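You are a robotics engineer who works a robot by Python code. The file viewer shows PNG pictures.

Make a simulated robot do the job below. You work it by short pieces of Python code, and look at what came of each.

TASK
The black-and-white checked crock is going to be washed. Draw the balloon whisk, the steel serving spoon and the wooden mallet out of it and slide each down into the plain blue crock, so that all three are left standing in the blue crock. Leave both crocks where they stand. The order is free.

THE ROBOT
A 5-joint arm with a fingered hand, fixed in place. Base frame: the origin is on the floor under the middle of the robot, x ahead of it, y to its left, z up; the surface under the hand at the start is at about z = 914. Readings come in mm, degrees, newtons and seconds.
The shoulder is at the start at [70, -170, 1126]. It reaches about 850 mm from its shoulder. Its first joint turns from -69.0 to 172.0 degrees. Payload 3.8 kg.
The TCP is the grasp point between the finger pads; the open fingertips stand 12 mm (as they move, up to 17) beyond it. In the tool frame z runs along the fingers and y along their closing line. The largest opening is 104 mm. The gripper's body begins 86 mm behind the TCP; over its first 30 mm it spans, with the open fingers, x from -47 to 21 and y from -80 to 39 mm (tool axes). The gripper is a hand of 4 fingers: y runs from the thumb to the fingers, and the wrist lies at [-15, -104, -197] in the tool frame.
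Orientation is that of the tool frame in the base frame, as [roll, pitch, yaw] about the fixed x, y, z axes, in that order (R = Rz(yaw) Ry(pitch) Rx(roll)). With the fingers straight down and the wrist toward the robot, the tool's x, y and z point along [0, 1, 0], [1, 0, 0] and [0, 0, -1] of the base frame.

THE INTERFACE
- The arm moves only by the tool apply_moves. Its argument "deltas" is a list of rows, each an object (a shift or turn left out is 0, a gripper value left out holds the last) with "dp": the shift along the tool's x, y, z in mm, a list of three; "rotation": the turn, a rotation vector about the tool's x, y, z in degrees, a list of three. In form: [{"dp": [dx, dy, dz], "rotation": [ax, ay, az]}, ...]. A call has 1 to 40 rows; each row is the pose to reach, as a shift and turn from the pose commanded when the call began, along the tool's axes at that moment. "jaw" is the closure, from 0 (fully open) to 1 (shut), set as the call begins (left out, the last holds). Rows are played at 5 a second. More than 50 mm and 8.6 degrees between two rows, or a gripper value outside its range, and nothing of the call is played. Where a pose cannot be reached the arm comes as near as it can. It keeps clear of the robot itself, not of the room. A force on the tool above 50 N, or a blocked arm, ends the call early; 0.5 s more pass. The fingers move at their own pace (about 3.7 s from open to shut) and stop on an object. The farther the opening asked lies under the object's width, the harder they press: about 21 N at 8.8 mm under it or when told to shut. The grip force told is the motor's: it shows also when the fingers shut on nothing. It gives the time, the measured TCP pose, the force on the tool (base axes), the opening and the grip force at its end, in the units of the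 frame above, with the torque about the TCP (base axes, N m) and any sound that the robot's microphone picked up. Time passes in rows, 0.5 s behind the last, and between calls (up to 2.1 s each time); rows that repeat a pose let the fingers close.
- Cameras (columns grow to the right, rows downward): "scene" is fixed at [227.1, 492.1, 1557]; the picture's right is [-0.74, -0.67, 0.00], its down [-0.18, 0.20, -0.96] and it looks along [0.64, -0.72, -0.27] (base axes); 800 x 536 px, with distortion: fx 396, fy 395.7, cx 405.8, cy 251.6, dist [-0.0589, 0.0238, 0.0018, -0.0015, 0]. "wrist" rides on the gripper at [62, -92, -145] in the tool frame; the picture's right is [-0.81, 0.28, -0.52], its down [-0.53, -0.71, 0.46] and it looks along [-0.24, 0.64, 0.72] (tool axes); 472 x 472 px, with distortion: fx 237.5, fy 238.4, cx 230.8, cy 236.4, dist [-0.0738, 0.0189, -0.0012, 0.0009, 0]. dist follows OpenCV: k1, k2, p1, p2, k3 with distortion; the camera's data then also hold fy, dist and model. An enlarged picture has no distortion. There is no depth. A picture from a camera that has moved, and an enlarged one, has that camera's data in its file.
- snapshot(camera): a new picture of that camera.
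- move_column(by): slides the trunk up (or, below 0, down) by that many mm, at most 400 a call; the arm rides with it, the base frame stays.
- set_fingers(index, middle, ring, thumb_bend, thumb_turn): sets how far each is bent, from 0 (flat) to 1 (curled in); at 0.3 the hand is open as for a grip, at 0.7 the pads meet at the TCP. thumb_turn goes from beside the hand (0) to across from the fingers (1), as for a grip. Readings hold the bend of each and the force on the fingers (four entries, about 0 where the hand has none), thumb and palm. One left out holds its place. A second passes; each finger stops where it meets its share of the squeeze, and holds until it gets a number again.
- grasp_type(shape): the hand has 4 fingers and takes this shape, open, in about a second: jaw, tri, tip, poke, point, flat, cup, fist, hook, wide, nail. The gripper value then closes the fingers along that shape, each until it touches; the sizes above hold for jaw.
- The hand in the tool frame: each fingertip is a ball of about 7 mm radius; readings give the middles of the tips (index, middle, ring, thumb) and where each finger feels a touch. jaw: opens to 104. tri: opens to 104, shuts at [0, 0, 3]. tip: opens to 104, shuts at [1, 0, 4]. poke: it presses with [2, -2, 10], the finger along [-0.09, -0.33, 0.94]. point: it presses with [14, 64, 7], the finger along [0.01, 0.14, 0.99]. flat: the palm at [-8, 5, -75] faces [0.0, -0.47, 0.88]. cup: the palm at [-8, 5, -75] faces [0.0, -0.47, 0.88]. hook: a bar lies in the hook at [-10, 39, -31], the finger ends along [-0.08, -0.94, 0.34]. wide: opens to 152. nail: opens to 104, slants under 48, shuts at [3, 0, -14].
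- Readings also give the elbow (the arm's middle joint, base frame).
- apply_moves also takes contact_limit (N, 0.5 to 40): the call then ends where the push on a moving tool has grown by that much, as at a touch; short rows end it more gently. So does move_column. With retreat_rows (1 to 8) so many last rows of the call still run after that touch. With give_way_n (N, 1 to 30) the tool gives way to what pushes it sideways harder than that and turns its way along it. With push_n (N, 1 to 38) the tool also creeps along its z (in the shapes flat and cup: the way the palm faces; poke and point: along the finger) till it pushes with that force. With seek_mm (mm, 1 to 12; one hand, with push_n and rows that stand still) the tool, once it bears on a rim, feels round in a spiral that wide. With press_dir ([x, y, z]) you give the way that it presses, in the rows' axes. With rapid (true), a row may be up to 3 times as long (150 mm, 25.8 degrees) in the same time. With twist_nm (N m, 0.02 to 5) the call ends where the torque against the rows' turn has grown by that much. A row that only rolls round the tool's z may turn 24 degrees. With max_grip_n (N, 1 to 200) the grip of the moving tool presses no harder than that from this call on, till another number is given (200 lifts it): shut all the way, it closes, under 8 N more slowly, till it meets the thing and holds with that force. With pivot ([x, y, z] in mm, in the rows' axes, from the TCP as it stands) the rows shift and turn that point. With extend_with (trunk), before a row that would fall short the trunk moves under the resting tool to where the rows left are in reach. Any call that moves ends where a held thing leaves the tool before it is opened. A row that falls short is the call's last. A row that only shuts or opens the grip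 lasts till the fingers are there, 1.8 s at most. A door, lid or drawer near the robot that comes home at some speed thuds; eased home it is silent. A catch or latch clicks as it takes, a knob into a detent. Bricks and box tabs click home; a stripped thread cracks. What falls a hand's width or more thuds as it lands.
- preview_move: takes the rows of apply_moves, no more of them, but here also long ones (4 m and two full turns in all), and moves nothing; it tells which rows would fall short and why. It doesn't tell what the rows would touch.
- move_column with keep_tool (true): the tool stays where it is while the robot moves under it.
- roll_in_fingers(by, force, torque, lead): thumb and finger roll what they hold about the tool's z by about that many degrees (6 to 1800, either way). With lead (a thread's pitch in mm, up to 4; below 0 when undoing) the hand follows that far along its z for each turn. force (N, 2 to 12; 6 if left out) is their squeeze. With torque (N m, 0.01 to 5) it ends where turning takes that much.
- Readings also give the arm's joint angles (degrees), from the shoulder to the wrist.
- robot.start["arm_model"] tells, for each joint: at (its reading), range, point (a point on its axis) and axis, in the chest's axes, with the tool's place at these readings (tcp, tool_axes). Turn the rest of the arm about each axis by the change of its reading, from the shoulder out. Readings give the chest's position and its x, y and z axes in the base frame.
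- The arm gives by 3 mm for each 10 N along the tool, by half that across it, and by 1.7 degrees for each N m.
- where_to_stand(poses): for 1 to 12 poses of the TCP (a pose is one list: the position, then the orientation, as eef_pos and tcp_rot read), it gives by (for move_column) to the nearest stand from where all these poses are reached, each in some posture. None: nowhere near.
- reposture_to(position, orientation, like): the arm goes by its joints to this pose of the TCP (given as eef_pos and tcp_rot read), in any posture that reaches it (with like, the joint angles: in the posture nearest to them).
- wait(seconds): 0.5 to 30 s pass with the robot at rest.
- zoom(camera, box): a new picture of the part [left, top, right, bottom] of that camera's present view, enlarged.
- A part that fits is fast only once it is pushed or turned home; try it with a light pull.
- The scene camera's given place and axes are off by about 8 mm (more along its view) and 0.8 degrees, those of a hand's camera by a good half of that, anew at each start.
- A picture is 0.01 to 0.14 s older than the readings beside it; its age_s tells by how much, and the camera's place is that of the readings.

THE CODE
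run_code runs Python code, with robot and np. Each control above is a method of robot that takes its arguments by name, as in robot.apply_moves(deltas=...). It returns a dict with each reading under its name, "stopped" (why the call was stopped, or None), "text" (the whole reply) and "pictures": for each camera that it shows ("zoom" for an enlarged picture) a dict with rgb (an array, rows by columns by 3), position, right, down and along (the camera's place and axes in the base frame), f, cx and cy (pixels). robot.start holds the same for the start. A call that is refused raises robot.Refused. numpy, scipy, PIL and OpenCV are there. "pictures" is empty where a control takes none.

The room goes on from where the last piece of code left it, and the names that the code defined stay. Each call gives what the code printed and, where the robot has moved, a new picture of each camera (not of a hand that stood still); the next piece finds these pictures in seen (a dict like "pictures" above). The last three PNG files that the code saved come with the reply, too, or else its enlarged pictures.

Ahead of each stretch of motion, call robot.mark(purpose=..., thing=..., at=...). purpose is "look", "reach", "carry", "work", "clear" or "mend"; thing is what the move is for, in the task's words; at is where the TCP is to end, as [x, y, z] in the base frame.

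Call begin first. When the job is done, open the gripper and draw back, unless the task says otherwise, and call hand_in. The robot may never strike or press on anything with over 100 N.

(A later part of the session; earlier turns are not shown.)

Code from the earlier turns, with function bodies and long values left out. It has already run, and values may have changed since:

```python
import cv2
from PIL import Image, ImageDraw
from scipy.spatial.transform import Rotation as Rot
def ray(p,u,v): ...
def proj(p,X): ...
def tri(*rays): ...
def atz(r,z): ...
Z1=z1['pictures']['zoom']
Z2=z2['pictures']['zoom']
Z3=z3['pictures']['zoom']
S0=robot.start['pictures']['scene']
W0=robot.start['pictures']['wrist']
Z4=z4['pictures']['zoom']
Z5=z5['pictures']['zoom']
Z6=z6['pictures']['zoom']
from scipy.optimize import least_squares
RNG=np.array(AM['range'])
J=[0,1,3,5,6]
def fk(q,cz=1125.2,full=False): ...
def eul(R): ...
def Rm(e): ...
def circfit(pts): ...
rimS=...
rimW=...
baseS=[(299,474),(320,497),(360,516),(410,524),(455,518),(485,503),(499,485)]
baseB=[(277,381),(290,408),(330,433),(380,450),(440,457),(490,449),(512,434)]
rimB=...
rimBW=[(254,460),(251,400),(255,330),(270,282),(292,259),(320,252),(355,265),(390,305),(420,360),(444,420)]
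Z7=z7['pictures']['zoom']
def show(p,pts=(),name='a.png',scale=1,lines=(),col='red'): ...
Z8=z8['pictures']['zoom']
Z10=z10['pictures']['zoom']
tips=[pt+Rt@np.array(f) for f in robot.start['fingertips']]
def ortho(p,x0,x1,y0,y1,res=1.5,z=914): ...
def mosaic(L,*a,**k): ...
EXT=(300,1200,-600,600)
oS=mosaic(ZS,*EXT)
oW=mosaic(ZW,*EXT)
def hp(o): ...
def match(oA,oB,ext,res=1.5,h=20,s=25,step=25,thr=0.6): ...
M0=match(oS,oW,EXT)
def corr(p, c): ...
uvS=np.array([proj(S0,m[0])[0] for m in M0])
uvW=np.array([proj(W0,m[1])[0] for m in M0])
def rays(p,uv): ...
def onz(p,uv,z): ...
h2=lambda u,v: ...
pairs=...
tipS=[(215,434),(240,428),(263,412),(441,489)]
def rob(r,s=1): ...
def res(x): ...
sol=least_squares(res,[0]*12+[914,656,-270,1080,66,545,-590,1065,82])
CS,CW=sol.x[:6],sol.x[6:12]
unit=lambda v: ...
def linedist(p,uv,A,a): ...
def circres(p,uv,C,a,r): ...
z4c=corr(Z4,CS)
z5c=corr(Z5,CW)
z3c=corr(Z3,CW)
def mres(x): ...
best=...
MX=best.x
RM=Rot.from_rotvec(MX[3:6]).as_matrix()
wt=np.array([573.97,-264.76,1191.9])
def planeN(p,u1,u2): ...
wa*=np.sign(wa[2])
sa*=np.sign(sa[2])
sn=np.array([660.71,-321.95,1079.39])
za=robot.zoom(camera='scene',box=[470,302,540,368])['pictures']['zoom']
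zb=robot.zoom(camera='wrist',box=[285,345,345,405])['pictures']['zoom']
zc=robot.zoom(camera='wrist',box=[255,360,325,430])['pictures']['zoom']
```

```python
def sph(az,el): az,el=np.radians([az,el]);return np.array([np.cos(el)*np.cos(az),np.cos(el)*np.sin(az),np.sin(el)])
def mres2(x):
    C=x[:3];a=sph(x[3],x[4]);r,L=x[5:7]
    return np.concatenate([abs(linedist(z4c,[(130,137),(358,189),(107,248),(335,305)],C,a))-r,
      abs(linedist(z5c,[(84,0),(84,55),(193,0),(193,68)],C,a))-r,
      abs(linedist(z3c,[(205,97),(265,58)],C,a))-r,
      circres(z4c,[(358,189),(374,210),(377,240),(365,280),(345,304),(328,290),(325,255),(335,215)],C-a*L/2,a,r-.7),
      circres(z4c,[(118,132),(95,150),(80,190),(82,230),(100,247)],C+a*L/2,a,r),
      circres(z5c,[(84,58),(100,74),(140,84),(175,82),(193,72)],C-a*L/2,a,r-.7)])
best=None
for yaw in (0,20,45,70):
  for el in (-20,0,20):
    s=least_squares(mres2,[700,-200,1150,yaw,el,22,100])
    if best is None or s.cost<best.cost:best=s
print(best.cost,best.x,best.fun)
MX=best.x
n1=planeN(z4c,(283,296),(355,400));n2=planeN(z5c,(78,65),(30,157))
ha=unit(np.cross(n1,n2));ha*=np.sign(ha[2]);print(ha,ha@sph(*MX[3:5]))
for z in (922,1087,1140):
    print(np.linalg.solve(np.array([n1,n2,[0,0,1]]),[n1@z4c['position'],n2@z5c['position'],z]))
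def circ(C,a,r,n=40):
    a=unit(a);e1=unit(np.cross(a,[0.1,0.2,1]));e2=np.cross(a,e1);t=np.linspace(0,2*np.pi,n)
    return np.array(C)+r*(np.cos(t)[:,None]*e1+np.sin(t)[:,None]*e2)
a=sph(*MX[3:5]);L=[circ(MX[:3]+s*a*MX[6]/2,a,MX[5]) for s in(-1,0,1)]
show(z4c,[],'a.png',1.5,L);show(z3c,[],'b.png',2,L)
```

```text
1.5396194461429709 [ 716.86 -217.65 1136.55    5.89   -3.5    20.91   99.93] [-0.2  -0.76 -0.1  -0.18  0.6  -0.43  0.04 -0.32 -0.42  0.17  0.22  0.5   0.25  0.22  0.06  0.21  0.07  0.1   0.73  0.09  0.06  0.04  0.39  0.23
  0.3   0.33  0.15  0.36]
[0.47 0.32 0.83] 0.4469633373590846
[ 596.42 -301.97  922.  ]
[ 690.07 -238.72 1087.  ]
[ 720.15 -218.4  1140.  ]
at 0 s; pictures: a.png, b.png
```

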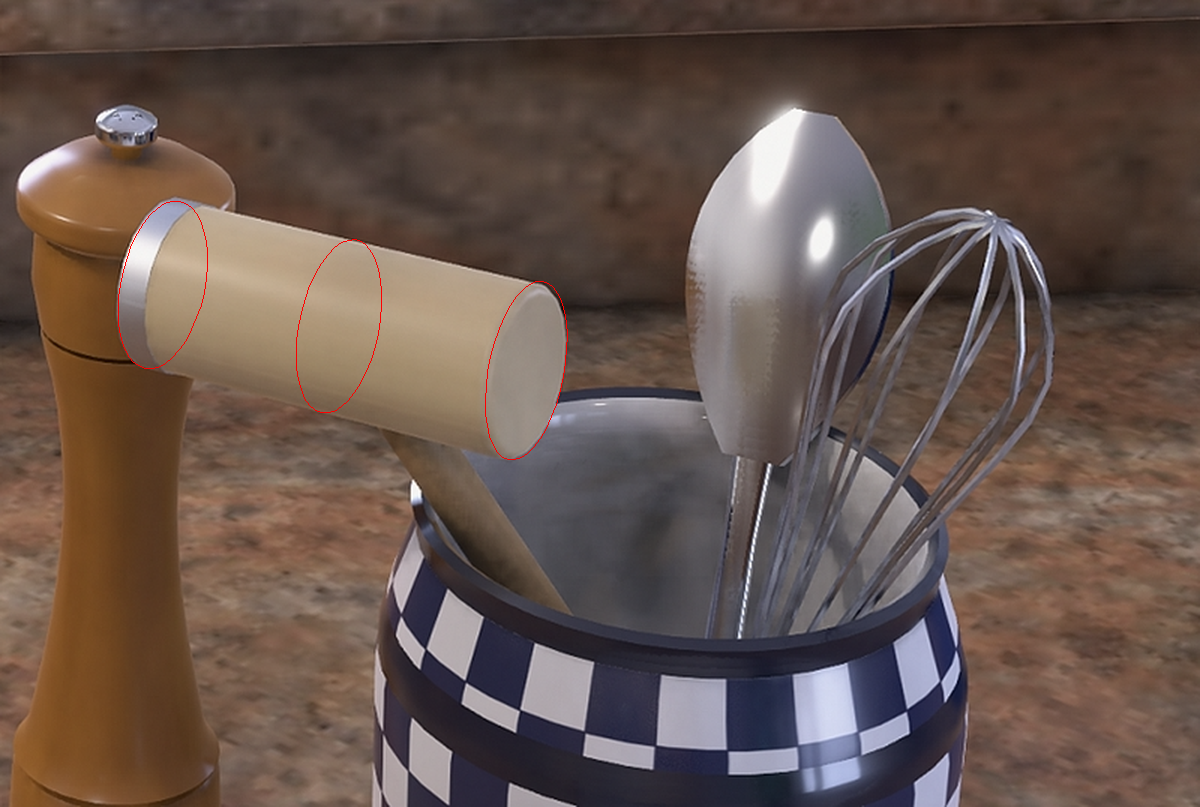

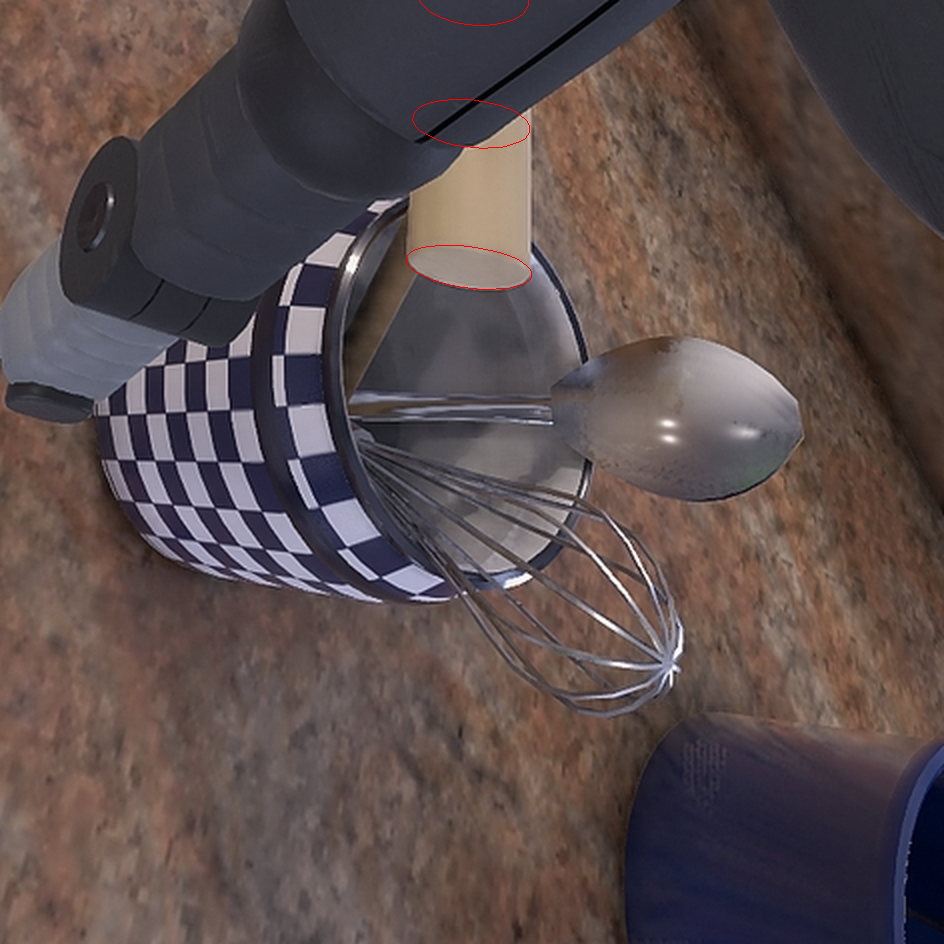

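```python
z2c=corr(Z2,CS);z6c=corr(Z6,CW)
n1=planeN(z2c,(425,250),(444,130));n2=planeN(z6c,(266,417),(440,464))
for z in (922,1000,1061,1140):
    print(np.linalg.solve(np.array([n1,n2,[0,0,1]]),[n1@z2c['position'],n2@z6c['position'],z]))
LO=RNG[J,0]+2;HI=RNG[J,1]-2
def q7(x):
    q=np.zeros(7);q[J]=x;return q
def ik(p,cons,cz,qi,wq=0.0,ptool=np.zeros(3)):
    # cons: list of (tool vector, base vector, weight)
    xi=np.clip(np.array(qi)[J],LO+.01,HI-.01)
    def f(x):
        pp,R=fk(q7(x),cz)
        return np.concatenate([pp+R@ptool-p]+[w*57.3*(R@unit(a)-unit(b)) for a,b,w in cons]+[wq*(x-xi)])
    s=least_squares(f,xi,bounds=(LO,HI));q=q7(s.x);pp,R=fk(q,cz)
    return q,np.linalg.norm(pp+R@ptool-p),[round(float(np.degrees(np.arccos(np.clip((R@unit(a))@unit(b),-1,1)))),1) for a,b,w in cons]
ma=sph(*MX[3:5]);mC=MX[:3]
for cz in (1125,1200,1250,1300,1350,1400):
    print('cz',cz)
    q,e,an=ik(mC-20*ma,[([-1,0,0],ma,.1)],cz,[90,5,0,30,0,-100,-90]);print(' malletA',q,round(e,1),an,fk(q,cz)[1][:,2])
    q,e,an=ik(mC-20*ma,[([-1,0,0],ma,.1)],cz,[90,5,0,30,0,-100,90]);print(' malletA',q,round(e,1),an,fk(q,cz)[1][:,2])
    for r in (-90,90):
        q,e,an=ik(np.array([666,-343,1130]),[([0,-1,0],[-.1,.9,.41],.1)],cz,[90,5,0,30,0,-100,r]);print(' spoonB',q,round(e,1),an,fk(q,cz)[1][:,2])
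    q,e,an=ik(wt-45*wa,[([1,0,0],wa,.1)],cz,[20,5,0,100,0,0,90]);print(' whiskside',q,round(e,1),an,fk(q,cz)[1][:,2])
    q,e,an=ik(wt-45*wa,[([0,0,-1],wa,.1)],cz,[60,5,0,80,0,-90,0]);print(' whisktop',q,round(e,1),an,fk(q,cz)[1][:,1])
```

```text
[ 556.43 -670.12  922.  ]
[ 559.81 -691.07 1000.  ]
[ 562.45 -707.45 1061.  ]
[ 565.87 -728.67 1140.  ]
cz 1125
 malletA [ 106.38    1.14    0.     11.1     0.   -103.42 -100.32] 0.0 [17.7] [ 0.29 -0.59 -0.75]
 malletA [ 106.38    1.14    0.     11.1     0.   -103.42 -100.32] 0.0 [17.7] [ 0.29 -0.59 -0.75]
 spoonB [ 101.23   20.02    0.     22.13    0.   -113.     66.17] 0.0 [12.4] [ 0.1   0.6  -0.79]
 spoonB [ 101.23   20.02    0.     22.13    0.   -113.     66.17] 0.0 [12.4] [ 0.1   0.6  -0.79]
 whiskside [ 17.95  41.15   0.   123.58   0.   -31.68 129.24] 0.0 [0.0] [0.75 0.62 0.24]
 whisktop [  59.15   15.37    0.    120.64    0.   -113.     12.61] 0.0 [11.8] [ 0.81 -0.3   0.51]
cz 1200
 malletA [  99.5     1.15    0.     11.08    0.   -102.42  -99.12] 0.0 [11.8] [ 0.2  -0.6  -0.78]
 malletA [  99.5     1.15    0.     11.08    0.   -102.42  -99.12] 0.0 [11.8] [ 0.2  -0.6  -0.78]
 spoonB [  92.26   19.79    0.     25.86    0.   -113.     63.71] 0.0 [11.4] [ 0.    0.58 -0.81]
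 spoonB [  92.26   19.79    0.     25.86    0.   -113.     63.71] 0.0 [11.4] [ 0.    0.58 -0.81]
 whiskside [  8.9   42.54   0.   115.03   0.   -11.28 129.8 ] 0.0 [0.0] [0.66 0.72 0.21]
 whisktop [  50.85   15.65    0.    120.32    0.   -113.     17.38] 0.0 [3.8] [ 0.85 -0.36  0.38]
cz 1250
 malletA [  94.9     1.14    0.     11.07    0.   -100.49  -98.61] 0.0 [9.1] [ 0.15 -0.6  -0.79]
 malletA [  94.9     1.14    0.     11.07    0.   -100.49  -98.61] 0.0 [9.1] [ 0.15 -0.6  -0.79]
 spoonB [  84.53   19.42    0.     32.12    0.   -113.     63.33] 0.0 [9.5] [-0.03  0.55 -0.83]
 spoonB [  84.53   19.42    0.     32.12    0.   -113.     63.33] 0.0 [9.5] [-0.03  0.55 -0.83]
 whiskside [  5.39  39.17   0.   109.38   0.    -1.95 125.93] 0.0 [0.0] [0.64 0.74 0.2 ]
 whisktop [  44.64   15.81    0.    119.87    0.   -110.57   20.89] 0.0 [0.0] [ 0.86 -0.4   0.32]
cz 1300
 malletA [ 90.3    1.13   0.    11.06   0.   -97.57 -98.28] 0.0 [7.4] [ 0.13 -0.6  -0.79]
 malletA [ 90.3    1.13   0.    11.06   0.   -97.57 -98.28] 0.0 [7.4] [ 0.13 -0.6  -0.79]
 spoonB [  73.73   18.97    0.     44.86    0.   -113.     65.33] 0.0 [5.6] [-0.    0.5  -0.87]
 spoonB [  73.73   18.97    0.     44.86    0.   -113.     65.33] 0.0 [5.6] [-0.    0.5  -0.87]
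 whiskside [  3.08  34.62   0.   103.31   0.     5.89 121.18] 0.0 [0.0] [0.64 0.74 0.2 ]
 whisktop [  36.33   16.2     0.    120.68    0.   -103.33   23.  ] 0.0 [0.0] [ 0.86 -0.4   0.32]
cz 1350
 malletA [ 85.72   1.1    0.    11.04   0.   -93.64 -98.13] 0.0 [6.7] [ 0.12 -0.6  -0.79]
 malletA [ 85.72   1.1    0.    11.04   0.   -93.64 -98.13] 0.0 [6.7] [ 0.12 -0.6  -0.79]
 spoonB [  61.03   18.72    0.     60.49    0.   -110.32   73.34] 0.0 [0.0] [ 0.13  0.42 -0.9 ]
 spoonB [  61.03   18.72    0.     60.49    0.   -110.32   73.34] 0.0 [0.0] [ 0.13  0.42 -0.9 ]
 whiskside [  1.85  29.82   0.    96.28   0.    13.42 116.44] 0.0 [0.0] [0.66 0.73 0.21]
 whisktop [ 28.58  16.44   0.   119.95   0.   -94.91  24.29] 0.0 [0.0] [ 0.87 -0.38  0.32]
cz 1400
 malletA [ 81.14   1.07   0.    11.03   0.   -88.71 -98.15] 0.0 [7.0] [ 0.12 -0.6  -0.79]
 malletA [ 81.14   1.07   0.    11.03   0.   -88.71 -98.15] 0.0 [7.0] [ 0.12 -0.6  -0.79]
 spoonB [  57.77   18.16    0.     56.79    0.   -104.91   73.35] 0.0 [0.0] [ 0.1   0.42 -0.9 ]
 spoonB [  57.77   18.16    0.     56.79    0.   -104.91   73.35] 0.0 [0.0] [ 0.1   0.42 -0.9 ]
 whiskside [  1.76  25.26   0.    87.85   0.    21.27 112.12] 0.0 [0.0] [0.67 0.71 0.21]
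 whisktop [ 21.7   16.45   0.   117.67   0.   -85.61  24.67] 0.0 [0.0] [ 0.88 -0.36  0.32]
at 0 s; pictures: none, as the robot has not moved
```

```python
CC=np.array([655,-272,1087.]);BC=np.array([549,-615,1061.])
def lean(az,t): return sph(az,90-t)
def ikq(p,cons,cz,qi,pref={},ptool=np.zeros(3)):
    xi=np.clip(np.array(qi,float)[J],LO+.01,HI-.01)
    def f(x):
        q=q7(x);pp,R=fk(q,cz)
        return np.concatenate([pp+R@ptool-p]+[w*57.3*(R@unit(a)-unit(b)) for a,b,w in cons]+[[w*(q[j]-v) for j,(v,w) in pref.items()]])
    s=least_squares(f,xi,bounds=(LO,HI));return q7(s.x)
def study(name,q,cz,A,h,foot,azs):
    p,R=fk(q,cz);ht=R.T@h;ft=R.T@(foot-p)
    print(name,'grasp',q,'h_t',ht,'foot_t',ft)
    for nm,F,H in [('out',CC+[0,0,25],unit(h*.3+[0,0,.7]))]+[x for az in azs for x in (('over%d'%az,BC+[0,0,25]+20*sph(az,0),lean(az,5)),('in%d'%az,np.array([*BC[:2],922])+20*sph(az,0),lean(az,18)))]:
        q,e,an=ik(F,[(ht,H,.3)],cz,q,ptool=ft);pp,RR,pts=fk(q,cz,True);print('   ',nm,q[J],round(e,1),an,'tcp',pp.round(),'wr',pts[5].round(),'el',pts[3].round())
for cz in (1300,1375,1450):
    print('cz',cz)
    q=ikq(mC-20*ma,[([-1,0,0],ma,.1)],cz,[90,5,0,30,0,-100,-90],{3:(38,.1)});study('mallet',q,cz,mC,ha,mC-250*ha,[5])
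    q=ikq(np.array([666,-343,1130]),[([0,-1,0],[-.1,.9,.41],.1)],cz,[90,5,0,30,0,-100,90]);study('spoon',q,cz,sn,sa,np.array([648,-268,922]),[-170,95])
    q=ikq(wt-45*wa,[([1,0,0],wa,.1)],cz,[20,5,0,100,0,0,90]);study('whisk',q,cz,wt,wa,np.array([669,-274,922]),[100,180])
```

```text
cz 1300
mallet grasp [  79.47    1.08    0.     34.96    0.   -107.22  -98.86] h_t [-0.61 -0.27 -0.75] foot_t [131.62  70.07 190.23]
    out [  93.63    4.08   47.84 -113.    -77.83] 0.1 [3.7] tcp [ 688. -246. 1350.] wr [ 605. -210. 1554.] el [ 406. -194. 1351.]
    over5 [  89.69   37.27   47.95 -101.13  -73.97] 0.0 [0.0] tcp [ 581. -596. 1327.] wr [ 510. -504. 1518.] el [ 340. -376. 1328.]
    in5 [ 90.1   34.28  12.22 -77.12 -86.74] 0.0 [0.3] tcp [ 630. -594. 1155.] wr [ 584. -521. 1362.] el [ 350. -362. 1330.]
spoon grasp [  73.73   18.97    0.     44.86    0.   -113.     65.33] h_t [ 0.1  -0.18 -0.98] foot_t [-22.01  35.44 217.88]
    out [  95.9    14.23   39.95 -113.     19.63] 0.0 [1.8] tcp [ 671. -296. 1332.] wr [ 606. -312. 1545.] el [ 394. -254. 1363.]
    over-170 [  86.78   48.58   51.43 -110.14   27.03] 0.0 [0.0] tcp [ 512. -625. 1307.] wr [ 439. -575. 1513.] el [ 296. -425. 1317.]
    in-170 [  94.46   50.22    4.68 -113.    164.94] 0.0 [0.1] tcp [ 458. -628. 1132.] wr [ 466. -650. 1354.] el [ 284. -431. 1347.]
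    over95 [  86.     42.54   53.84 -109.92   10.86] 0.0 [0.0] tcp [ 548. -579. 1307.] wr [ 477. -529. 1513.] el [ 321. -400. 1312.]
    in95 [  42.58   42.75   91.34 -108.64   47.15] 0.0 [0.0] tcp [ 543. -530. 1134.] wr [ 481. -416. 1316.] el [ 260. -401. 1137.]
whisk grasp [  3.08  34.62   0.   103.31   0.     5.89 121.18] h_t [ 1. -0. -0.] foot_t [-241.29   -0.28    0.06]
    out [ 36.38  24.11 123.27 -66.06 110.03] 0.0 [0.0] tcp [ 631. -270. 1352.] wr [ 411. -256. 1314.] el [ 278. -309. 1068.]
    over100 [  5.34  86.23 108.81 -66.13 170.  ] 0.0 [3.4] tcp [ 554. -583. 1327.] wr [ 378. -446. 1311.] el [ 101. -509. 1281.]
    in100 [ -7.46  77.05  68.57  40.68 147.57] 0.0 [0.0] tcp [ 533. -522. 1152.] wr [ 336. -629. 1159.] el [  89. -501. 1221.]
    over180 [  6.    85.94  50.44  62.23 170.  ] 0.1 [7.1] tcp [ 488. -593. 1323.] wr [ 302. -712. 1286.] el [ 102. -509. 1279.]
    in180 [ 10.32  64.46  31.6   75.76 153.41] 0.0 [0.0] tcp [ 455. -615. 1152.] wr [ 266. -709. 1075.] el [ 125. -477. 1161.]
cz 1375
mallet grasp [  72.39    1.05    0.     35.09    0.   -100.85  -98.68] h_t [-0.6  -0.28 -0.75] foot_t [129.52  70.77 191.42]
    out [  81.65    4.27   58.93 -113.    -75.74] 0.1 [4.2] tcp [ 690. -247. 1350.] wr [ 612. -208. 1555.] el [ 409. -196. 1355.]
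    over5 [ 76.33  37.71  55.72 -98.99 -60.98] 0.0 [0.0] tcp [ 583. -595. 1327.] wr [ 531. -491. 1517.] el [ 338. -378. 1340.]
    in5 [ 83.09  33.32   9.68 -68.62 -80.24] 0.0 [0.2] tcp [ 631. -593. 1155.] wr [ 593. -513. 1360.] el [ 355. -357. 1370.]
spoon grasp [  59.35   18.45    0.     58.75    0.   -107.75   73.28] h_t [ 0.2  -0.09 -0.98] foot_t [-44.55  16.08 216.73]
    out [  80.12   14.42   58.06 -113.     32.17] 0.1 [5.0] tcp [ 683. -295. 1331.] wr [ 605. -298. 1540.] el [ 399. -255. 1348.]
    over-170 [  66.15   49.98   66.73 -113.     63.24] 0.0 [1.2] tcp [ 514. -628. 1307.] wr [ 464. -537. 1505.] el [ 282. -430. 1314.]
    in-170 [  81.42   47.29    8.27 -108.66  160.23] 0.0 [0.0] tcp [ 458. -629. 1132.] wr [ 495. -629. 1353.] el [ 302. -420. 1370.]
    over95 [  62.85   45.4    75.36 -111.64   50.06] 0.0 [0.0] tcp [ 546. -580. 1307.] wr [ 480. -483. 1498.] el [ 296. -412. 1293.]
    in95 [ 26.92  43.9   96.21 -96.24  63.8 ] 0.0 [0.0] tcp [ 543. -530. 1134.] wr [ 461. -405. 1300.] el [ 207. -406. 1170.]
whisk grasp [  1.65  27.49   0.    92.26   0.    17.28 114.21] h_t [ 1. -0. -0.] foot_t [-241.29   -0.28    0.05]
    out [ 23.79  27.38 121.42 -51.42 115.37] 0.0 [0.0] tcp [ 631. -270. 1352.] wr [ 410. -270. 1315.] el [ 219. -326. 1111.]
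    over100 [  0.22  81.98 101.66 -52.34 168.89] 0.1 [9.0] tcp [ 575. -594. 1326.] wr [ 383. -478. 1333.] el [ 100. -506. 1328.]
    in100 [ -6.38  65.98  67.01  36.52 137.23] 0.0 [0.0] tcp [ 533. -522. 1152.] wr [ 326. -606. 1151.] el [  84. -480. 1235.]
    over180 [  2.51  80.22  51.05  53.29 169.91] 0.0 [0.0] tcp [ 508. -615. 1326.] wr [ 305. -703. 1294.] el [ 102. -505. 1319.]
    in180 [ 12.75  56.5   23.31  76.13 146.14] 0.0 [0.0] tcp [ 455. -615. 1152.] wr [ 256. -680. 1071.] el [ 140. -453. 1199.]
cz 1450
mallet grasp [ 65.5    1.     0.    34.61   0.   -91.89 -98.89] h_t [-0.62 -0.27 -0.74] foot_t [135.14  70.25 187.7 ]
    out [  64.66    3.89   80.36 -112.14  -76.9 ] 0.0 [0.0] tcp [ 674. -241. 1351.] wr [ 575. -199. 1547.] el [ 389. -193. 1332.]
    over5 [ 64.07  37.78  60.99 -94.27 -51.17] 0.0 [0.0] tcp [ 585. -594. 1326.] wr [ 542. -478. 1513.] el [ 324. -378. 1359.]
    in5 [ 75.35  31.97   8.2  -58.55 -74.76] 0.0 [0.5] tcp [ 631. -591. 1155.] wr [ 593. -501. 1356.] el [ 356. -350. 1406.]
spoon grasp [ 55.02  17.55   0.    52.15   0.   -98.33  73.83] h_t [ 0.17 -0.09 -0.98] foot_t [-38.14  16.08 217.95]
    out [  65.1    15.02   74.88 -113.     37.99] 0.0 [1.3] tcp [ 668. -295. 1332.] wr [ 582. -285. 1538.] el [ 380. -258. 1339.]
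    over-170 [  56.21   48.98   66.98 -113.     79.44] 0.0 [0.5] tcp [ 511. -626. 1307.] wr [ 486. -531. 1508.] el [ 272. -426. 1351.]
    in-170 [ 74.73  45.36   4.   -96.21 148.78] 0.0 [1.5] tcp [ 464. -632. 1133.] wr [ 498. -615. 1354.] el [ 308. -412. 1416.]
    over95 [  52.27   44.95   76.82 -108.99   61.32] 0.0 [0.0] tcp [ 546. -580. 1307.] wr [ 495. -476. 1499.] el [ 278. -410. 1327.]
    in95 [ 20.27  41.72  91.11 -84.63  60.86] 0.0 [0.0] tcp [ 543. -530. 1134.] wr [ 458. -412. 1304.] el [ 185. -396. 1223.]
whisk grasp [  2.97  21.17   0.    77.53   0.    29.84 108.38] h_t [1. 0. 0.] foot_t [-241.29   -0.28    0.04]
    out [ 14.01  28.81 115.54 -34.84 117.92] 0.0 [0.0] tcp [ 631. -270. 1352.] wr [ 411. -288. 1315.] el [ 171. -334. 1169.]
    over100 [ -2.73  75.63  62.77  37.96 160.39] 0.0 [0.0] tcp [ 542. -575. 1326.] wr [ 332. -650. 1315.] el [  95. -499. 1365.]
    in100 [ -2.5   54.17  60.06  36.71 126.18] 0.0 [0.0] tcp [ 533. -522. 1152.] wr [ 317. -581. 1142.] el [  91. -446. 1250.]
    over180 [  1.56  72.6   49.57  51.79 162.27] 0.0 [0.0] tcp [ 508. -615. 1326.] wr [ 300. -691. 1293.] el [ 102. -494. 1349.]
    in180 [ 22.29  47.68   4.    79.56 137.48] 0.0 [0.1] tcp [ 455. -615. 1152.] wr [ 248. -632. 1069.] el [ 184. -421. 1250.]
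at 0 s; pictures: none, as the robot has not moved
```

```python
from scipy.spatial.transform import Slerp
from scipy.interpolate import CubicSpline, PchipInterpolator
ST=dict(robot.start)
def cur(): return np.array(ST['eef_pos'],float),Rm(ST['tcp_rot'])
def curq(): return np.array(ST['joint angles'],float)
def curz(): return ST['chest position'][2]
def upd(r,v=True):
    ST.update(r)
    if v: print(r['text'])
    return r
def rows_of(poses,base=None):
    p0,R0_=base or cur()
    return [dict(dp=[float(x) for x in R0_.T@(p-p0)],rotation=[float(x) for x in Rot.from_matrix(R0_.T@R).as_rotvec(degrees=True)]) for p,R in poses]
def ang(Ra,Rb): return np.degrees(Rot.from_matrix(Ra.T@Rb).magnitude())
def timed(dense,vmax=40,wmax=7,acc=12,vcap=None):
    # dense: list of (p,R); returns poses at 5 Hz with eased ends
    n=len(dense)
    ds=np.array([max(np.linalg.norm(dense[i+1][0]-dense[i][0]),ang(dense[i][1],dense[i+1][1])*vmax/wmax,1e-6) for i in range(n-1)])
    v=np.full(n,float(vmax)) if vcap is None else np.minimum(vmax,np.array(vcap,float))
    v[0]=v[-1]=0
    for i in range(n-1): v[i+1]=min(v[i+1],np.sqrt(v[i]**2+2*acc*ds[i]))
    for i in range(n-2,-1,-1): v[i]=min(v[i],np.sqrt(v[i+1]**2+2*acc*ds[i]))
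    t=np.r_[0,np.cumsum(2*ds/(v[:-1]+v[1:]))];N=int(np.ceil(t[-1]));ts=np.minimum(np.linspace(0,t[-1],N+1)[1:],t[-1])
    Pp=np.array([d[0] for d in dense]);S=Slerp(t,Rot.from_matrix([d[1] for d in dense]))
    return [(np.array([np.interp(x,t,Pp[:,k]) for k in range(3)]),S(x).as_matrix()) for x in ts]
def ikR(p,R,cz,qi,w=.1): return ikq(p,[([1,0,0],R[:,0],w),([0,1,0],R[:,1],w),([0,0,1],R[:,2],w)],cz,qi)
def line(pa,Ra,pb,Rb,cz,qi,n=60,bez=None):
    S=Slerp([0,1],Rot.from_matrix([Ra,Rb]));out=[];qs=[];q=qi
    ctrl=[np.array(pa,float)]+[np.array(b,float) for b in (bez or [])]+[np.array(pb,float)]
    for s in np.linspace(0,1,n):
        c=list(ctrl)
        while len(c)>1:c=[(1-s)*a+s*b for a,b in zip(c,c[1:])]
        q=ikR(c[0],S(s).as_matrix(),cz,q);out.append(fk(q,cz));qs.append(q)
    return out,np.array(qs)
qg=ikq(mC-20*ma,[([-1,0,0],ma,.1)],1425,[90,5,0,30,0,-100,-90],{3:(35,.1)});pg,Rg=fk(qg,1425);print(qg,pg,Rg)
ppre=np.array([660,-172,1222.])
qpre=ikq(ppre,[([0,1,0],Rg[:,1],.1)],1125.2,qg,{3:(24,.3)});ppre,Rpre=fk(qpre);print(qpre,Rpre)
for cz in (1225,1325,1425):
    q=ikR(ppre,Rpre,cz,qpre);print(cz,q,ang(fk(q,cz)[1],Rpre))
D,Q=line(*cur(),ppre,Rpre,1125.2,curq());print(Q[::10][:,J])
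PS=timed(D);print(len(PS));print(robot.preview_move(deltas=rows_of(PS))['text'])
Rs=Rm(robot.start['tcp_rot']);ps=np.array(robot.start['eef_pos'])
def wcam(p,R,rgb=None):
    c=dict(W0);M=R@Rs.T
    c['position']=p+M@(W0['position']-ps)
    for k in('right','down','along'):c[k]=M@W0[k]
    if rgb is not None:c['rgb']=rgb
    return c
def model():
    return [circ(CC,[0,0,1],60),circ([655,-272,922],[0,0,1],64),circ(BC,[0,0,1],80),[wt,wt-285*wa],[sn+90*sa,sn-165*sa],[mC,mC-250*ha],circ(mC-50*ma,ma,21),circ(mC+50*ma,ma,21),circ(wt-45*wa,wa,32)]
show(wcam(ppre,Rpre),[],'a.png',2,model())
```

```text
[ 68.96   1.02   0.    32.35   0.   -94.55 -98.65] [ 696.98 -219.7  1137.77] [[-0.98 -0.04  0.17]
 [-0.13  0.79 -0.6 ]
 [-0.12 -0.62 -0.78]]
[ 111.13   -3.11    0.     19.49    0.   -113.    -83.95] [[-0.95  0.22  0.21]
 [ 0.05  0.8  -0.6 ]
 [-0.3  -0.56 -0.77]]
1225 [ 103.19   -3.11    0.     15.82    0.   -113.    -81.93] 11.75894834333575
1325 [  91.09   -2.98    0.     21.39    0.   -113.    -80.5 ] 18.473876163160224
1425 [  69.73   -2.66    0.     48.6     0.   -113.    -76.18] 15.059868424439998
[[ 126.88  -15.69   17.69 -107.62   15.68]
 [ 120.36  -13.47   26.45 -111.73   -1.18]
 [ 117.13  -11.49   28.11 -112.91  -17.94]
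 [ 115.41   -9.54   26.29 -113.    -34.75]
 [ 113.92   -7.5    23.89 -113.    -51.65]
 [ 112.48   -5.29   21.44 -113.    -68.64]]
17
every row is in reach
fingertips at the last pose, as now bent (base frame): [[668.0, -127.0, 1186.0], [685.0, -128.0, 1190.0], [700.0, -126.0, 1198.0], [648.0, -220.0, 1254.0]]
at 0 s; pictures: scene, wrist, a.png
```

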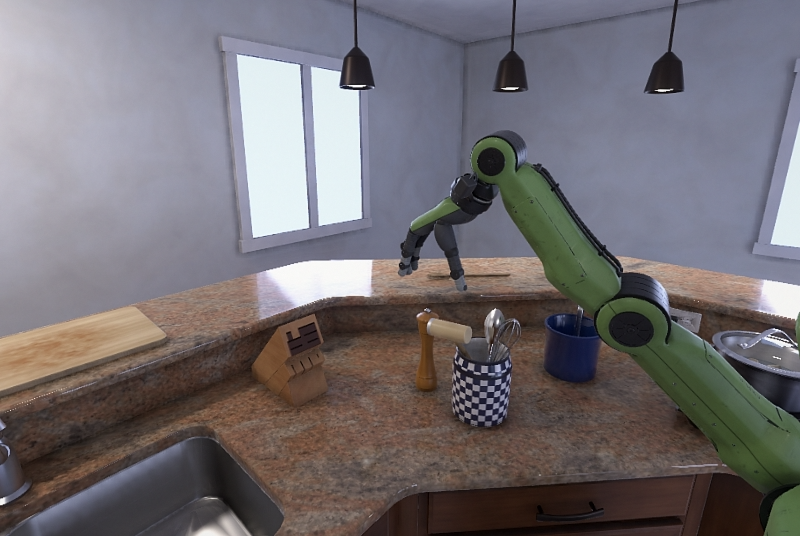

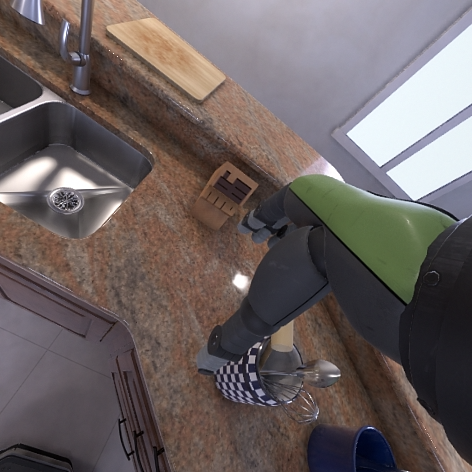

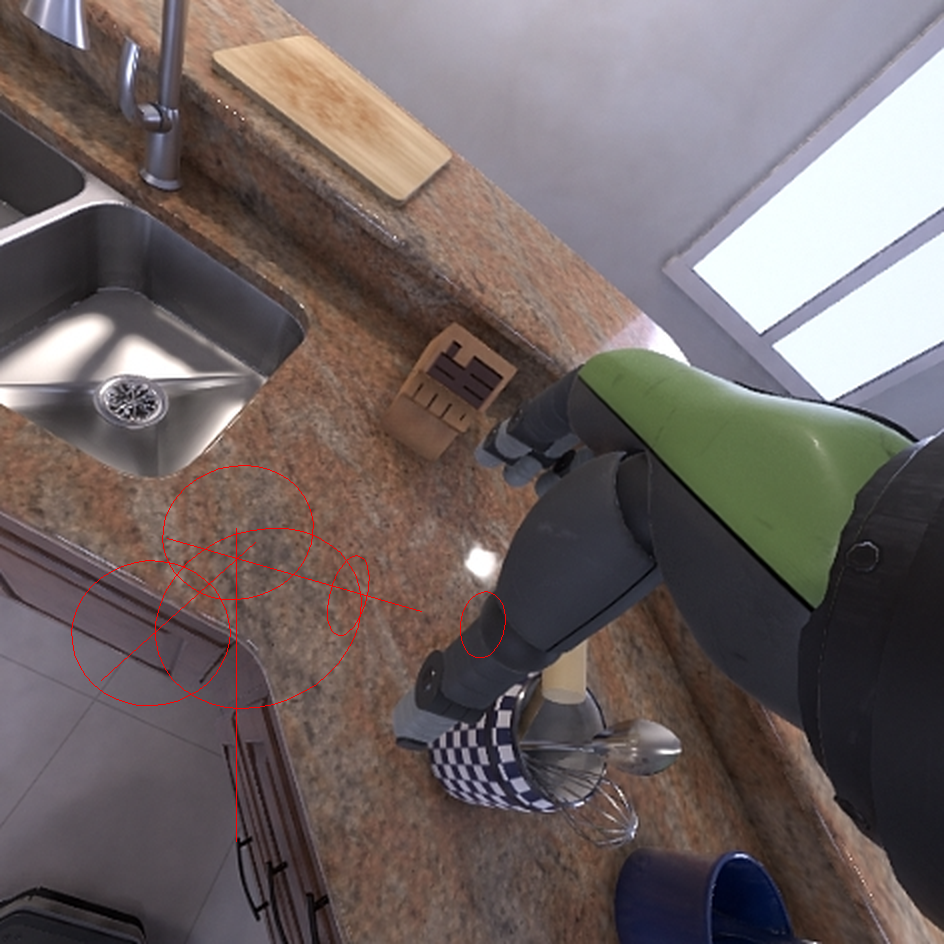

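```python
for ppre in ([675,-205,1225],[690,-205,1225],[700,-205,1225],[700,-205,1215],[705,-200,1235]):
    ppre=np.array(ppre,float)
    qpre=ikq(ppre,[([0,1,0],Rg[:,1],.1)],1125.2,qg,{3:(28,.5)});ppre,Rpre=fk(qpre);print(ppre,qpre,ang(Rpre,Rg),wcam(ppre,Rpre)['position'])
    for cz in (1225,1325,1425):
        q=ikR(ppre,Rpre,cz,qpre);print('  ',cz,q,ang(fk(q,cz)[1],Rpre))
```

```text
[ 675.18 -205.   1225.02] [ 107.75   -0.1     0.     26.85    0.   -113.    -91.87] 15.951974889458278 [ 554.5  -191.51 1362.15]
   1225 [ 100.44   -0.04    0.     22.44    0.   -113.    -89.39] 11.99640145654917
   1325 [  88.04    0.01    0.     29.08    0.   -113.    -87.38] 18.068114252580177
   1425 [  58.11   -0.1     0.     73.02    0.   -109.52  -91.91] 0.06967495046338744
[ 690. -205. 1225.] [ 106.73   -0.32    0.     27.99    0.   -112.39 -108.69] 19.169139448646394 [ 566.42 -210.25 1360.09]
   1225 [  98.95   -0.31    0.     25.26    0.   -113.   -105.87] 11.48223548741649
   1325 [  86.2    -0.28    0.     33.04    0.   -113.   -103.35] 16.97317312915537
   1425 [  57.85   -0.32    0.     72.37    0.   -107.89 -108.82] 0.22688318519986875
[ 700. -205. 1225.] [ 106.37   -0.32    0.     27.99    0.   -109.98 -110.04] 21.606993635409214 [ 571.8  -211.77 1355.64]
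   1225 [  95.49   -0.31    0.     32.63    0.   -113.   -106.99] 9.75764914768458
   1325 [  68.71   -0.33    0.     70.33    0.   -113.   -109.55] 1.7672792178969996
   1425 [  57.79   -0.32    0.     71.69    0.   -105.1  -110.18] 0.22095554217850957
[ 700. -205. 1215.] [ 105.52   -0.32    0.     27.99    0.   -110.25 -109.3 ] 20.270786164922363 [ 574.32 -210.96 1348.1 ]
   1225 [  94.38   -0.31    0.     33.08    0.   -113.   -106.36] 9.282689874088211
   1325 [  69.09   -0.32    0.     67.66    0.   -113.   -109.17] 0.569667262867237
   1425 [  57.67   -0.32    0.     70.03    0.   -104.45 -109.44] 0.2155766704944014
[ 705. -200. 1235.] [ 107.02   -0.77    0.     27.99    0.   -108.44 -111.  ] 24.194657196971637 [ 572.09 -208.56 1360.73]
   1225 [  94.28   -0.76    0.     37.11    0.   -113.   -107.71] 8.829445941834106
   1325 [  70.16   -0.79    0.     69.      0.   -112.59 -111.22] 0.43934014576424213
   1425 [  57.91   -0.77    0.     72.94    0.   -104.29 -111.36] 0.5301427264350339
at 0 s; pictures: none, as the robot has not moved
```

```python
for ppre,el in (([700,-205,1222],38),([700,-205,1222],45),([705,-205,1222],38),([710,-205,1222],35)):
    ppre=np.array(ppre,float)
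    qpre=ikq(ppre,[([0,1,0],Rg[:,1],.1)],1125.2,qg,{3:(el,.5)});ppre,Rpre=fk(qpre);print(ppre,qpre,ang(Rpre,Rg),wcam(ppre,Rpre)['position'])
    q=qpre
    for cz in (1175,1225,1275,1325,1425):
        q=ikR(ppre,Rpre,cz,q);print('  ',cz,q,round(ang(fk(q,cz)[1],Rpre),2))
```

```text
[ 700.01 -205.   1222.  ] [ 101.67   -0.32    0.     37.94    0.   -113.   -110.48] 23.684388988196044 [ 566.88 -212.36 1347.58]
   1175 [  99.31   -0.32    0.     33.55    0.   -113.   -108.16] 7.14
   1225 [  95.1    -0.31    0.     32.9     0.   -113.   -106.61] 12.25
   1275 [  89.02   -0.29    0.     36.26    0.   -113.   -104.96] 15.37
   1325 [  67.77   -0.33    0.     71.56    0.   -112.72 -110.57] 0.16
   1425 [  55.81   -0.33    0.     74.55    0.   -103.75 -110.63] 0.2
[ 700.11 -205.   1222.01] [  98.67   -0.28    0.     44.64    0.   -113.   -103.54] 24.29603650015486 [ 558.8  -204.73 1338.54]
   1175 [  96.82   -0.24    0.     39.17    0.   -113.   -100.34] 8.0
   1225 [  92.61   -0.22    0.     38.54    0.   -113.    -98.46] 13.2
   1275 [  85.09   -0.16    0.     45.12    0.   -113.    -95.17] 15.6
   1325 [  66.04   -0.29    0.     74.81    0.   -110.54 -103.63] 0.13
   1425 [  54.06   -0.28    0.     77.44    0.   -101.19 -103.68] 0.16
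[ 705. -205. 1222.] [ 101.44   -0.32    0.     37.98    0.   -111.93 -112.03] 25.27266726345528 [ 570.15 -214.08 1345.61]
   1175 [  97.25   -0.32    0.     37.8     0.   -113.   -109.73] 5.91
   1225 [  93.05   -0.31    0.     37.24    0.   -113.   -107.86] 11.03
   1275 [  86.16   -0.3     0.     42.43    0.   -113.   -105.43] 13.63
   1325 [  67.66   -0.33    0.     71.31    0.   -111.48 -112.13] 0.16
   1425 [  55.76   -0.33    0.     74.18    0.   -102.45 -112.19] 0.2
[ 710. -205. 1222.] [ 102.58   -0.32    0.     34.98    0.   -109.88 -112.15] 25.49100965871397 [ 574.76 -214.19 1345.18]
   1175 [  94.14   -0.32    0.     44.31    0.   -113.   -110.68] 2.68
   1225 [  89.58   -0.31    0.     44.64    0.   -113.   -107.81] 7.8
   1275 [  74.97   -0.33    0.     65.94    0.   -113.   -112.09] 0.3
   1325 [  68.22   -0.33    0.     69.76    0.   -110.31 -112.24] 0.16
   1425 [  56.4    -0.32    0.     72.65    0.   -101.37 -112.3 ] 0.2
at 0 s; pictures: none, as the robot has not moved
```

```python
robot.mark(purpose='reach',thing='wooden mallet',at=[598,12,1630])
r=upd(robot.move_column(by=275))
```

```text
time: 3.7
eef_pos: [597.8, 12.8, 1630.4]
tcp_rot: [-180.0, 0.0, 90.0]
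wrist_force: [-0.4, -0.8, 0.6]
ft_torque: [-0.02, 0.0, -0.01]
opening: 103.8
grip_force: 0.0
shape: jaw
bend: [0.3, 0.3, 0.3, 0.3, 0.97]
finger forces: [0.0, 0.0, 0.0, 0.0, 0.0, 0.0]
fingertips: [[5.4, 57.1, 3.5], [-11.1, 58.7, 3.7], [-28.0, 59.8, 0.2], [0.8, -58.8, 1.9]]
joint angles: [127.1, -15.7, 0.0, 17.4, 0.0, -107.4, 15.7]
elbow: [314.0, -77.5, 1619.4]
trunk travel left (down, up): [-853.0, 87.0]
chest position: [1.4, -0.5, 1399.9]
chest axes: [[1.0, 0.0, 0.0], [0.0, 1.0, 0.0001], [0.0, -0.0001, 1.0]]
at 4 s; pictures: scene, wrist
```

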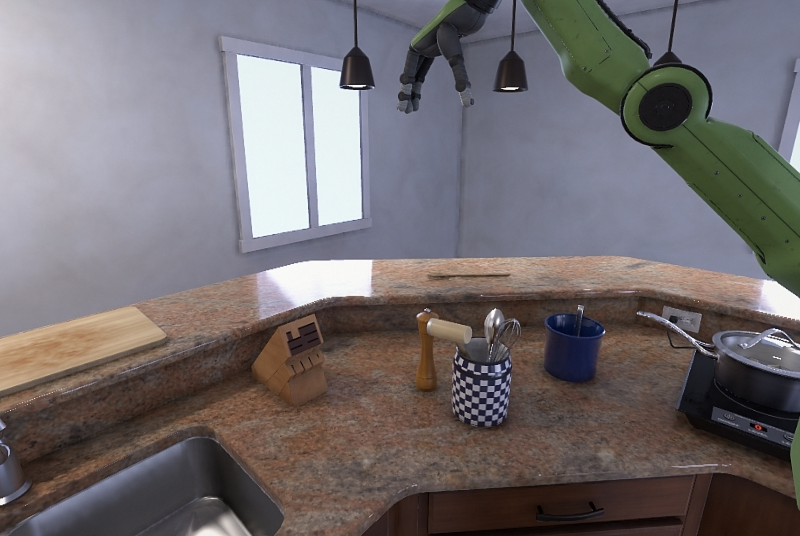

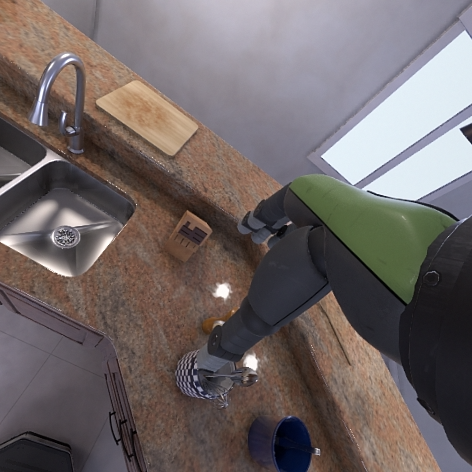

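```python
S1,W1=seen['scene'],seen['wrist']
def zm(cam,box): return corr(robot.zoom(camera=cam,box=box)['pictures']['zoom'],CS if cam=='scene' else CW)
A1=zm('scene',[520,295,630,390]);A2=zm('wrist',[240,388,324,472]);A3=zm('scene',[620,290,800,460]);A4=zm('wrist',[170,330,270,430])
show(A1,[],'a.png',1.5,[circ(BC,[0,0,1],83)]);
im=np.hstack([A2['rgb'],A4['rgb']]);Image.fromarray(im).resize((1888,944),Image.LANCZOS).save('b.png');show(A3,[],'c.png')
```

```text
at 4 s; pictures: a.png, b.png, c.png
```

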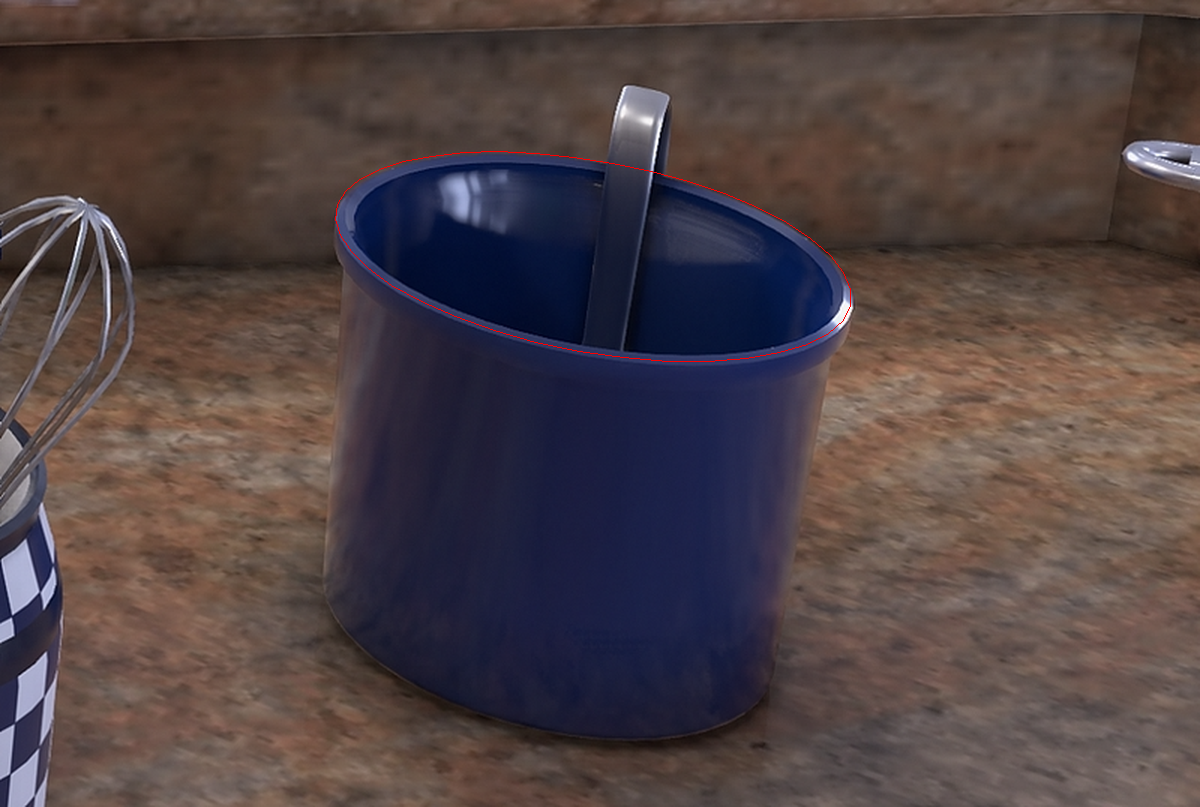

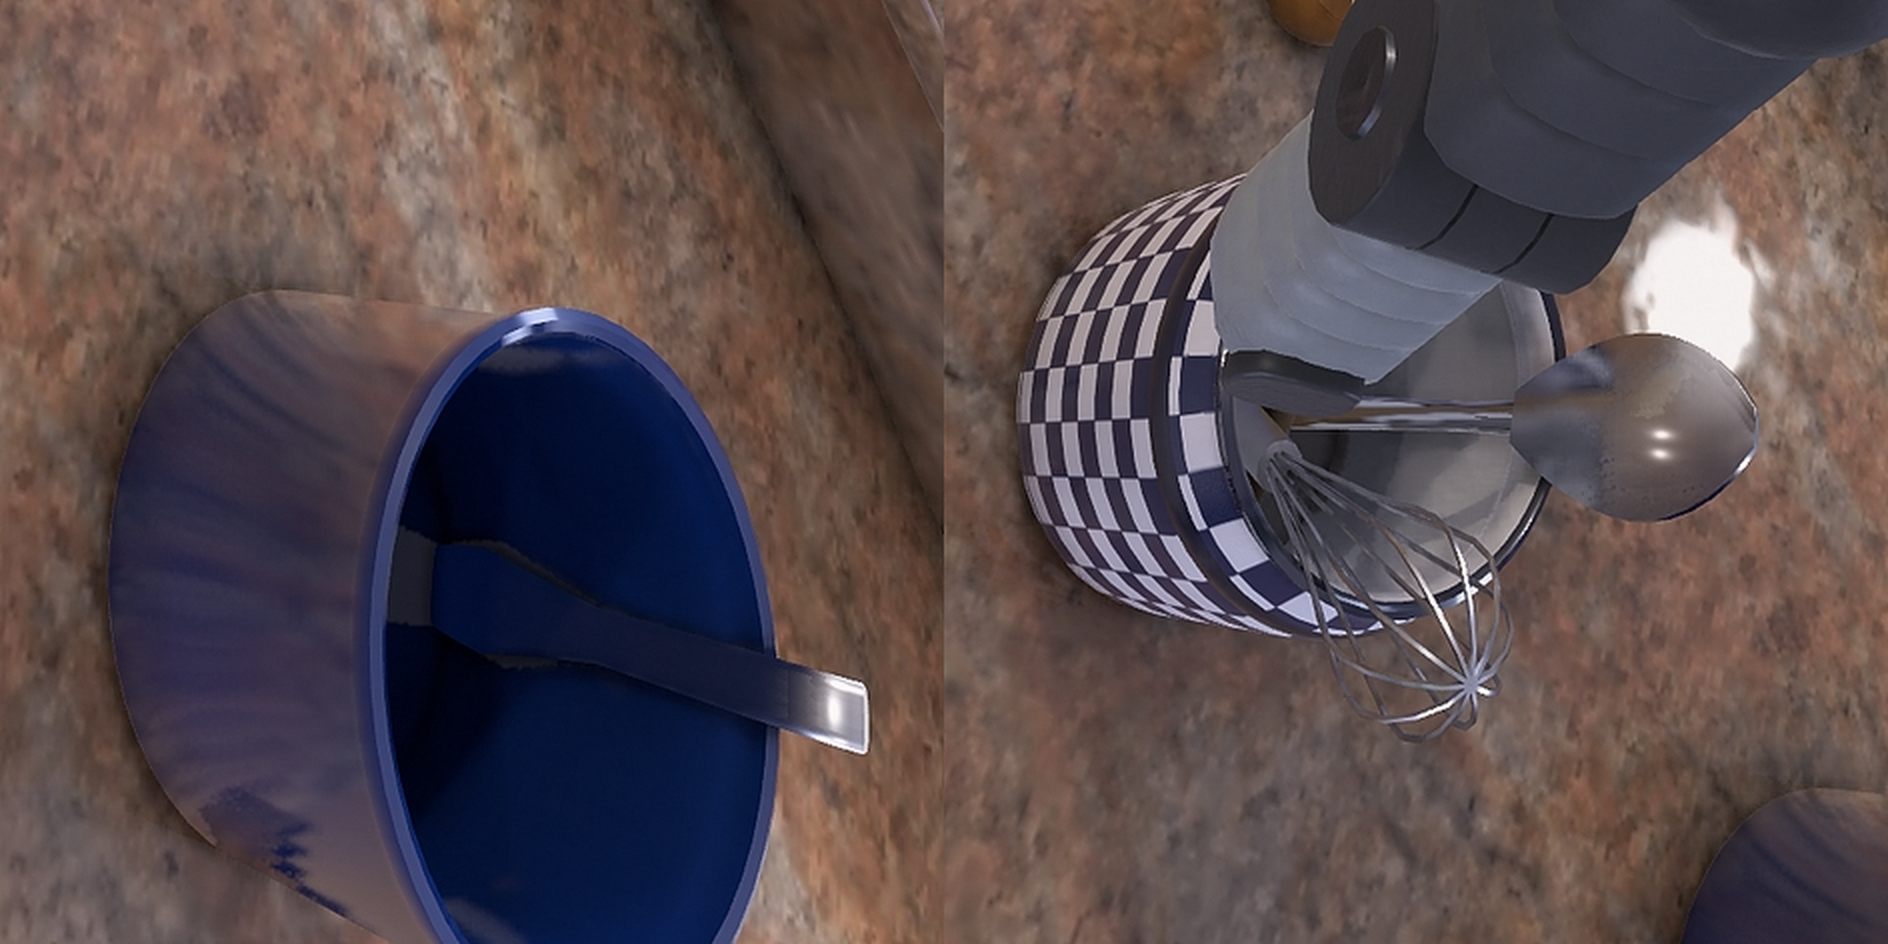

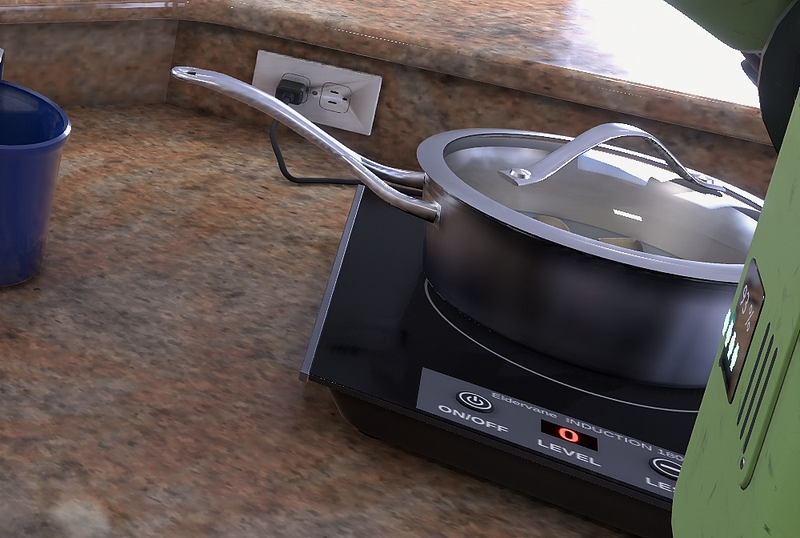

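```python
CZ=curz()
qg=ikq(mC-20*ma,[([-1,0,0],ma,.1)],CZ,[90,5,0,30,0,-100,-90],{3:(35,.1)});pg,Rg=fk(qg,CZ)
ppre=np.array([680,-205,1218.])
qpre=ikR(ppre,Rg,CZ,qg);ppre,Rpre=fk(qpre,CZ);print(qpre,ang(Rpre,Rg))
D,Q=line(*cur(),ppre,Rpre,CZ,curq(),bez=[[660,-160,1420]]);print(Q[::8][:,J],Q[-1])
PS=timed(D);pv=robot.preview_move(deltas=rows_of(PS))['text'];print(len(PS),pv)
if pv.startswith('every'):
    robot.mark(purpose='reach',thing='wooden mallet',at=[float(x) for x in ppre])
    r=upd(robot.apply_moves(deltas=rows_of(PS)))
    print(cur()[0]-PS[-1][0],ang(cur()[1],PS[-1][1]),fk(curq(),curz())[0]-cur()[0])
```

```text
[  72.92   -0.2     0.     45.66    0.   -112.36  -97.46] 0.5166212494165118
[[ 126.99  -15.76   17.53 -107.52   15.76]
 [ 118.23  -12.46   23.67 -113.     -1.18]
 [ 113.82   -9.64   20.17 -113.    -17.15]
 [ 108.25   -7.11   19.47 -113.    -32.59]
 [ 101.88   -4.93   20.98 -113.    -47.62]
 [  94.79   -3.11   24.62 -113.    -62.29]
 [  86.71   -1.64   30.88 -113.    -76.67]
 [  76.44   -0.53   42.24 -113.    -91.43]] [  72.92   -0.2     0.     45.66    0.   -112.36  -97.46]
19 every row is in reach
fingertips at the last pose, as now bent (base frame): [[673.0, -162.0, 1181.0], [689.0, -160.0, 1181.0], [705.0, -155.0, 1186.0], [683.0, -254.0, 1253.0]]
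time: 8.0
eef_pos: [680.0, -206.2, 1218.1]
tcp_rot: [-142.0, 6.1, -172.2]
wrist_force: [0.2, 0.0, 0.1]
ft_torque: [-0.01, -0.02, 0.03]
opening: 103.8
grip_force: 0.0
shape: jaw
bend: [0.3, 0.3, 0.3, 0.3, 0.97]
finger forces: [0.0, 0.0, 0.0, 0.0, 0.1, 0.2]
fingertips: [[5.4, 57.1, 3.5], [-11.1, 58.7, 3.7], [-28.0, 59.8, 0.2], [0.8, -58.8, 1.9]]
joint angles: [73.1, -0.1, 0.0, 45.5, 0.0, -112.4, -97.7]
elbow: [404.2, -167.3, 1330.4]
joints allow a turn about the tool's z of: [20.0, 0.0]
trunk travel left (down, up): [-853.0, 87.0]
chest position: [1.6, -0.6, 1400.0]
chest axes: [[1.0, 0.0, -0.0002], [0.0, 1.0, 0.0001], [0.0002, -0.0001, 1.0]]
[-0.  -1.2  0.1] 0.27338365104089757 [0.21 0.04 1.17]
at 8 s; pictures: scene, wrist
```

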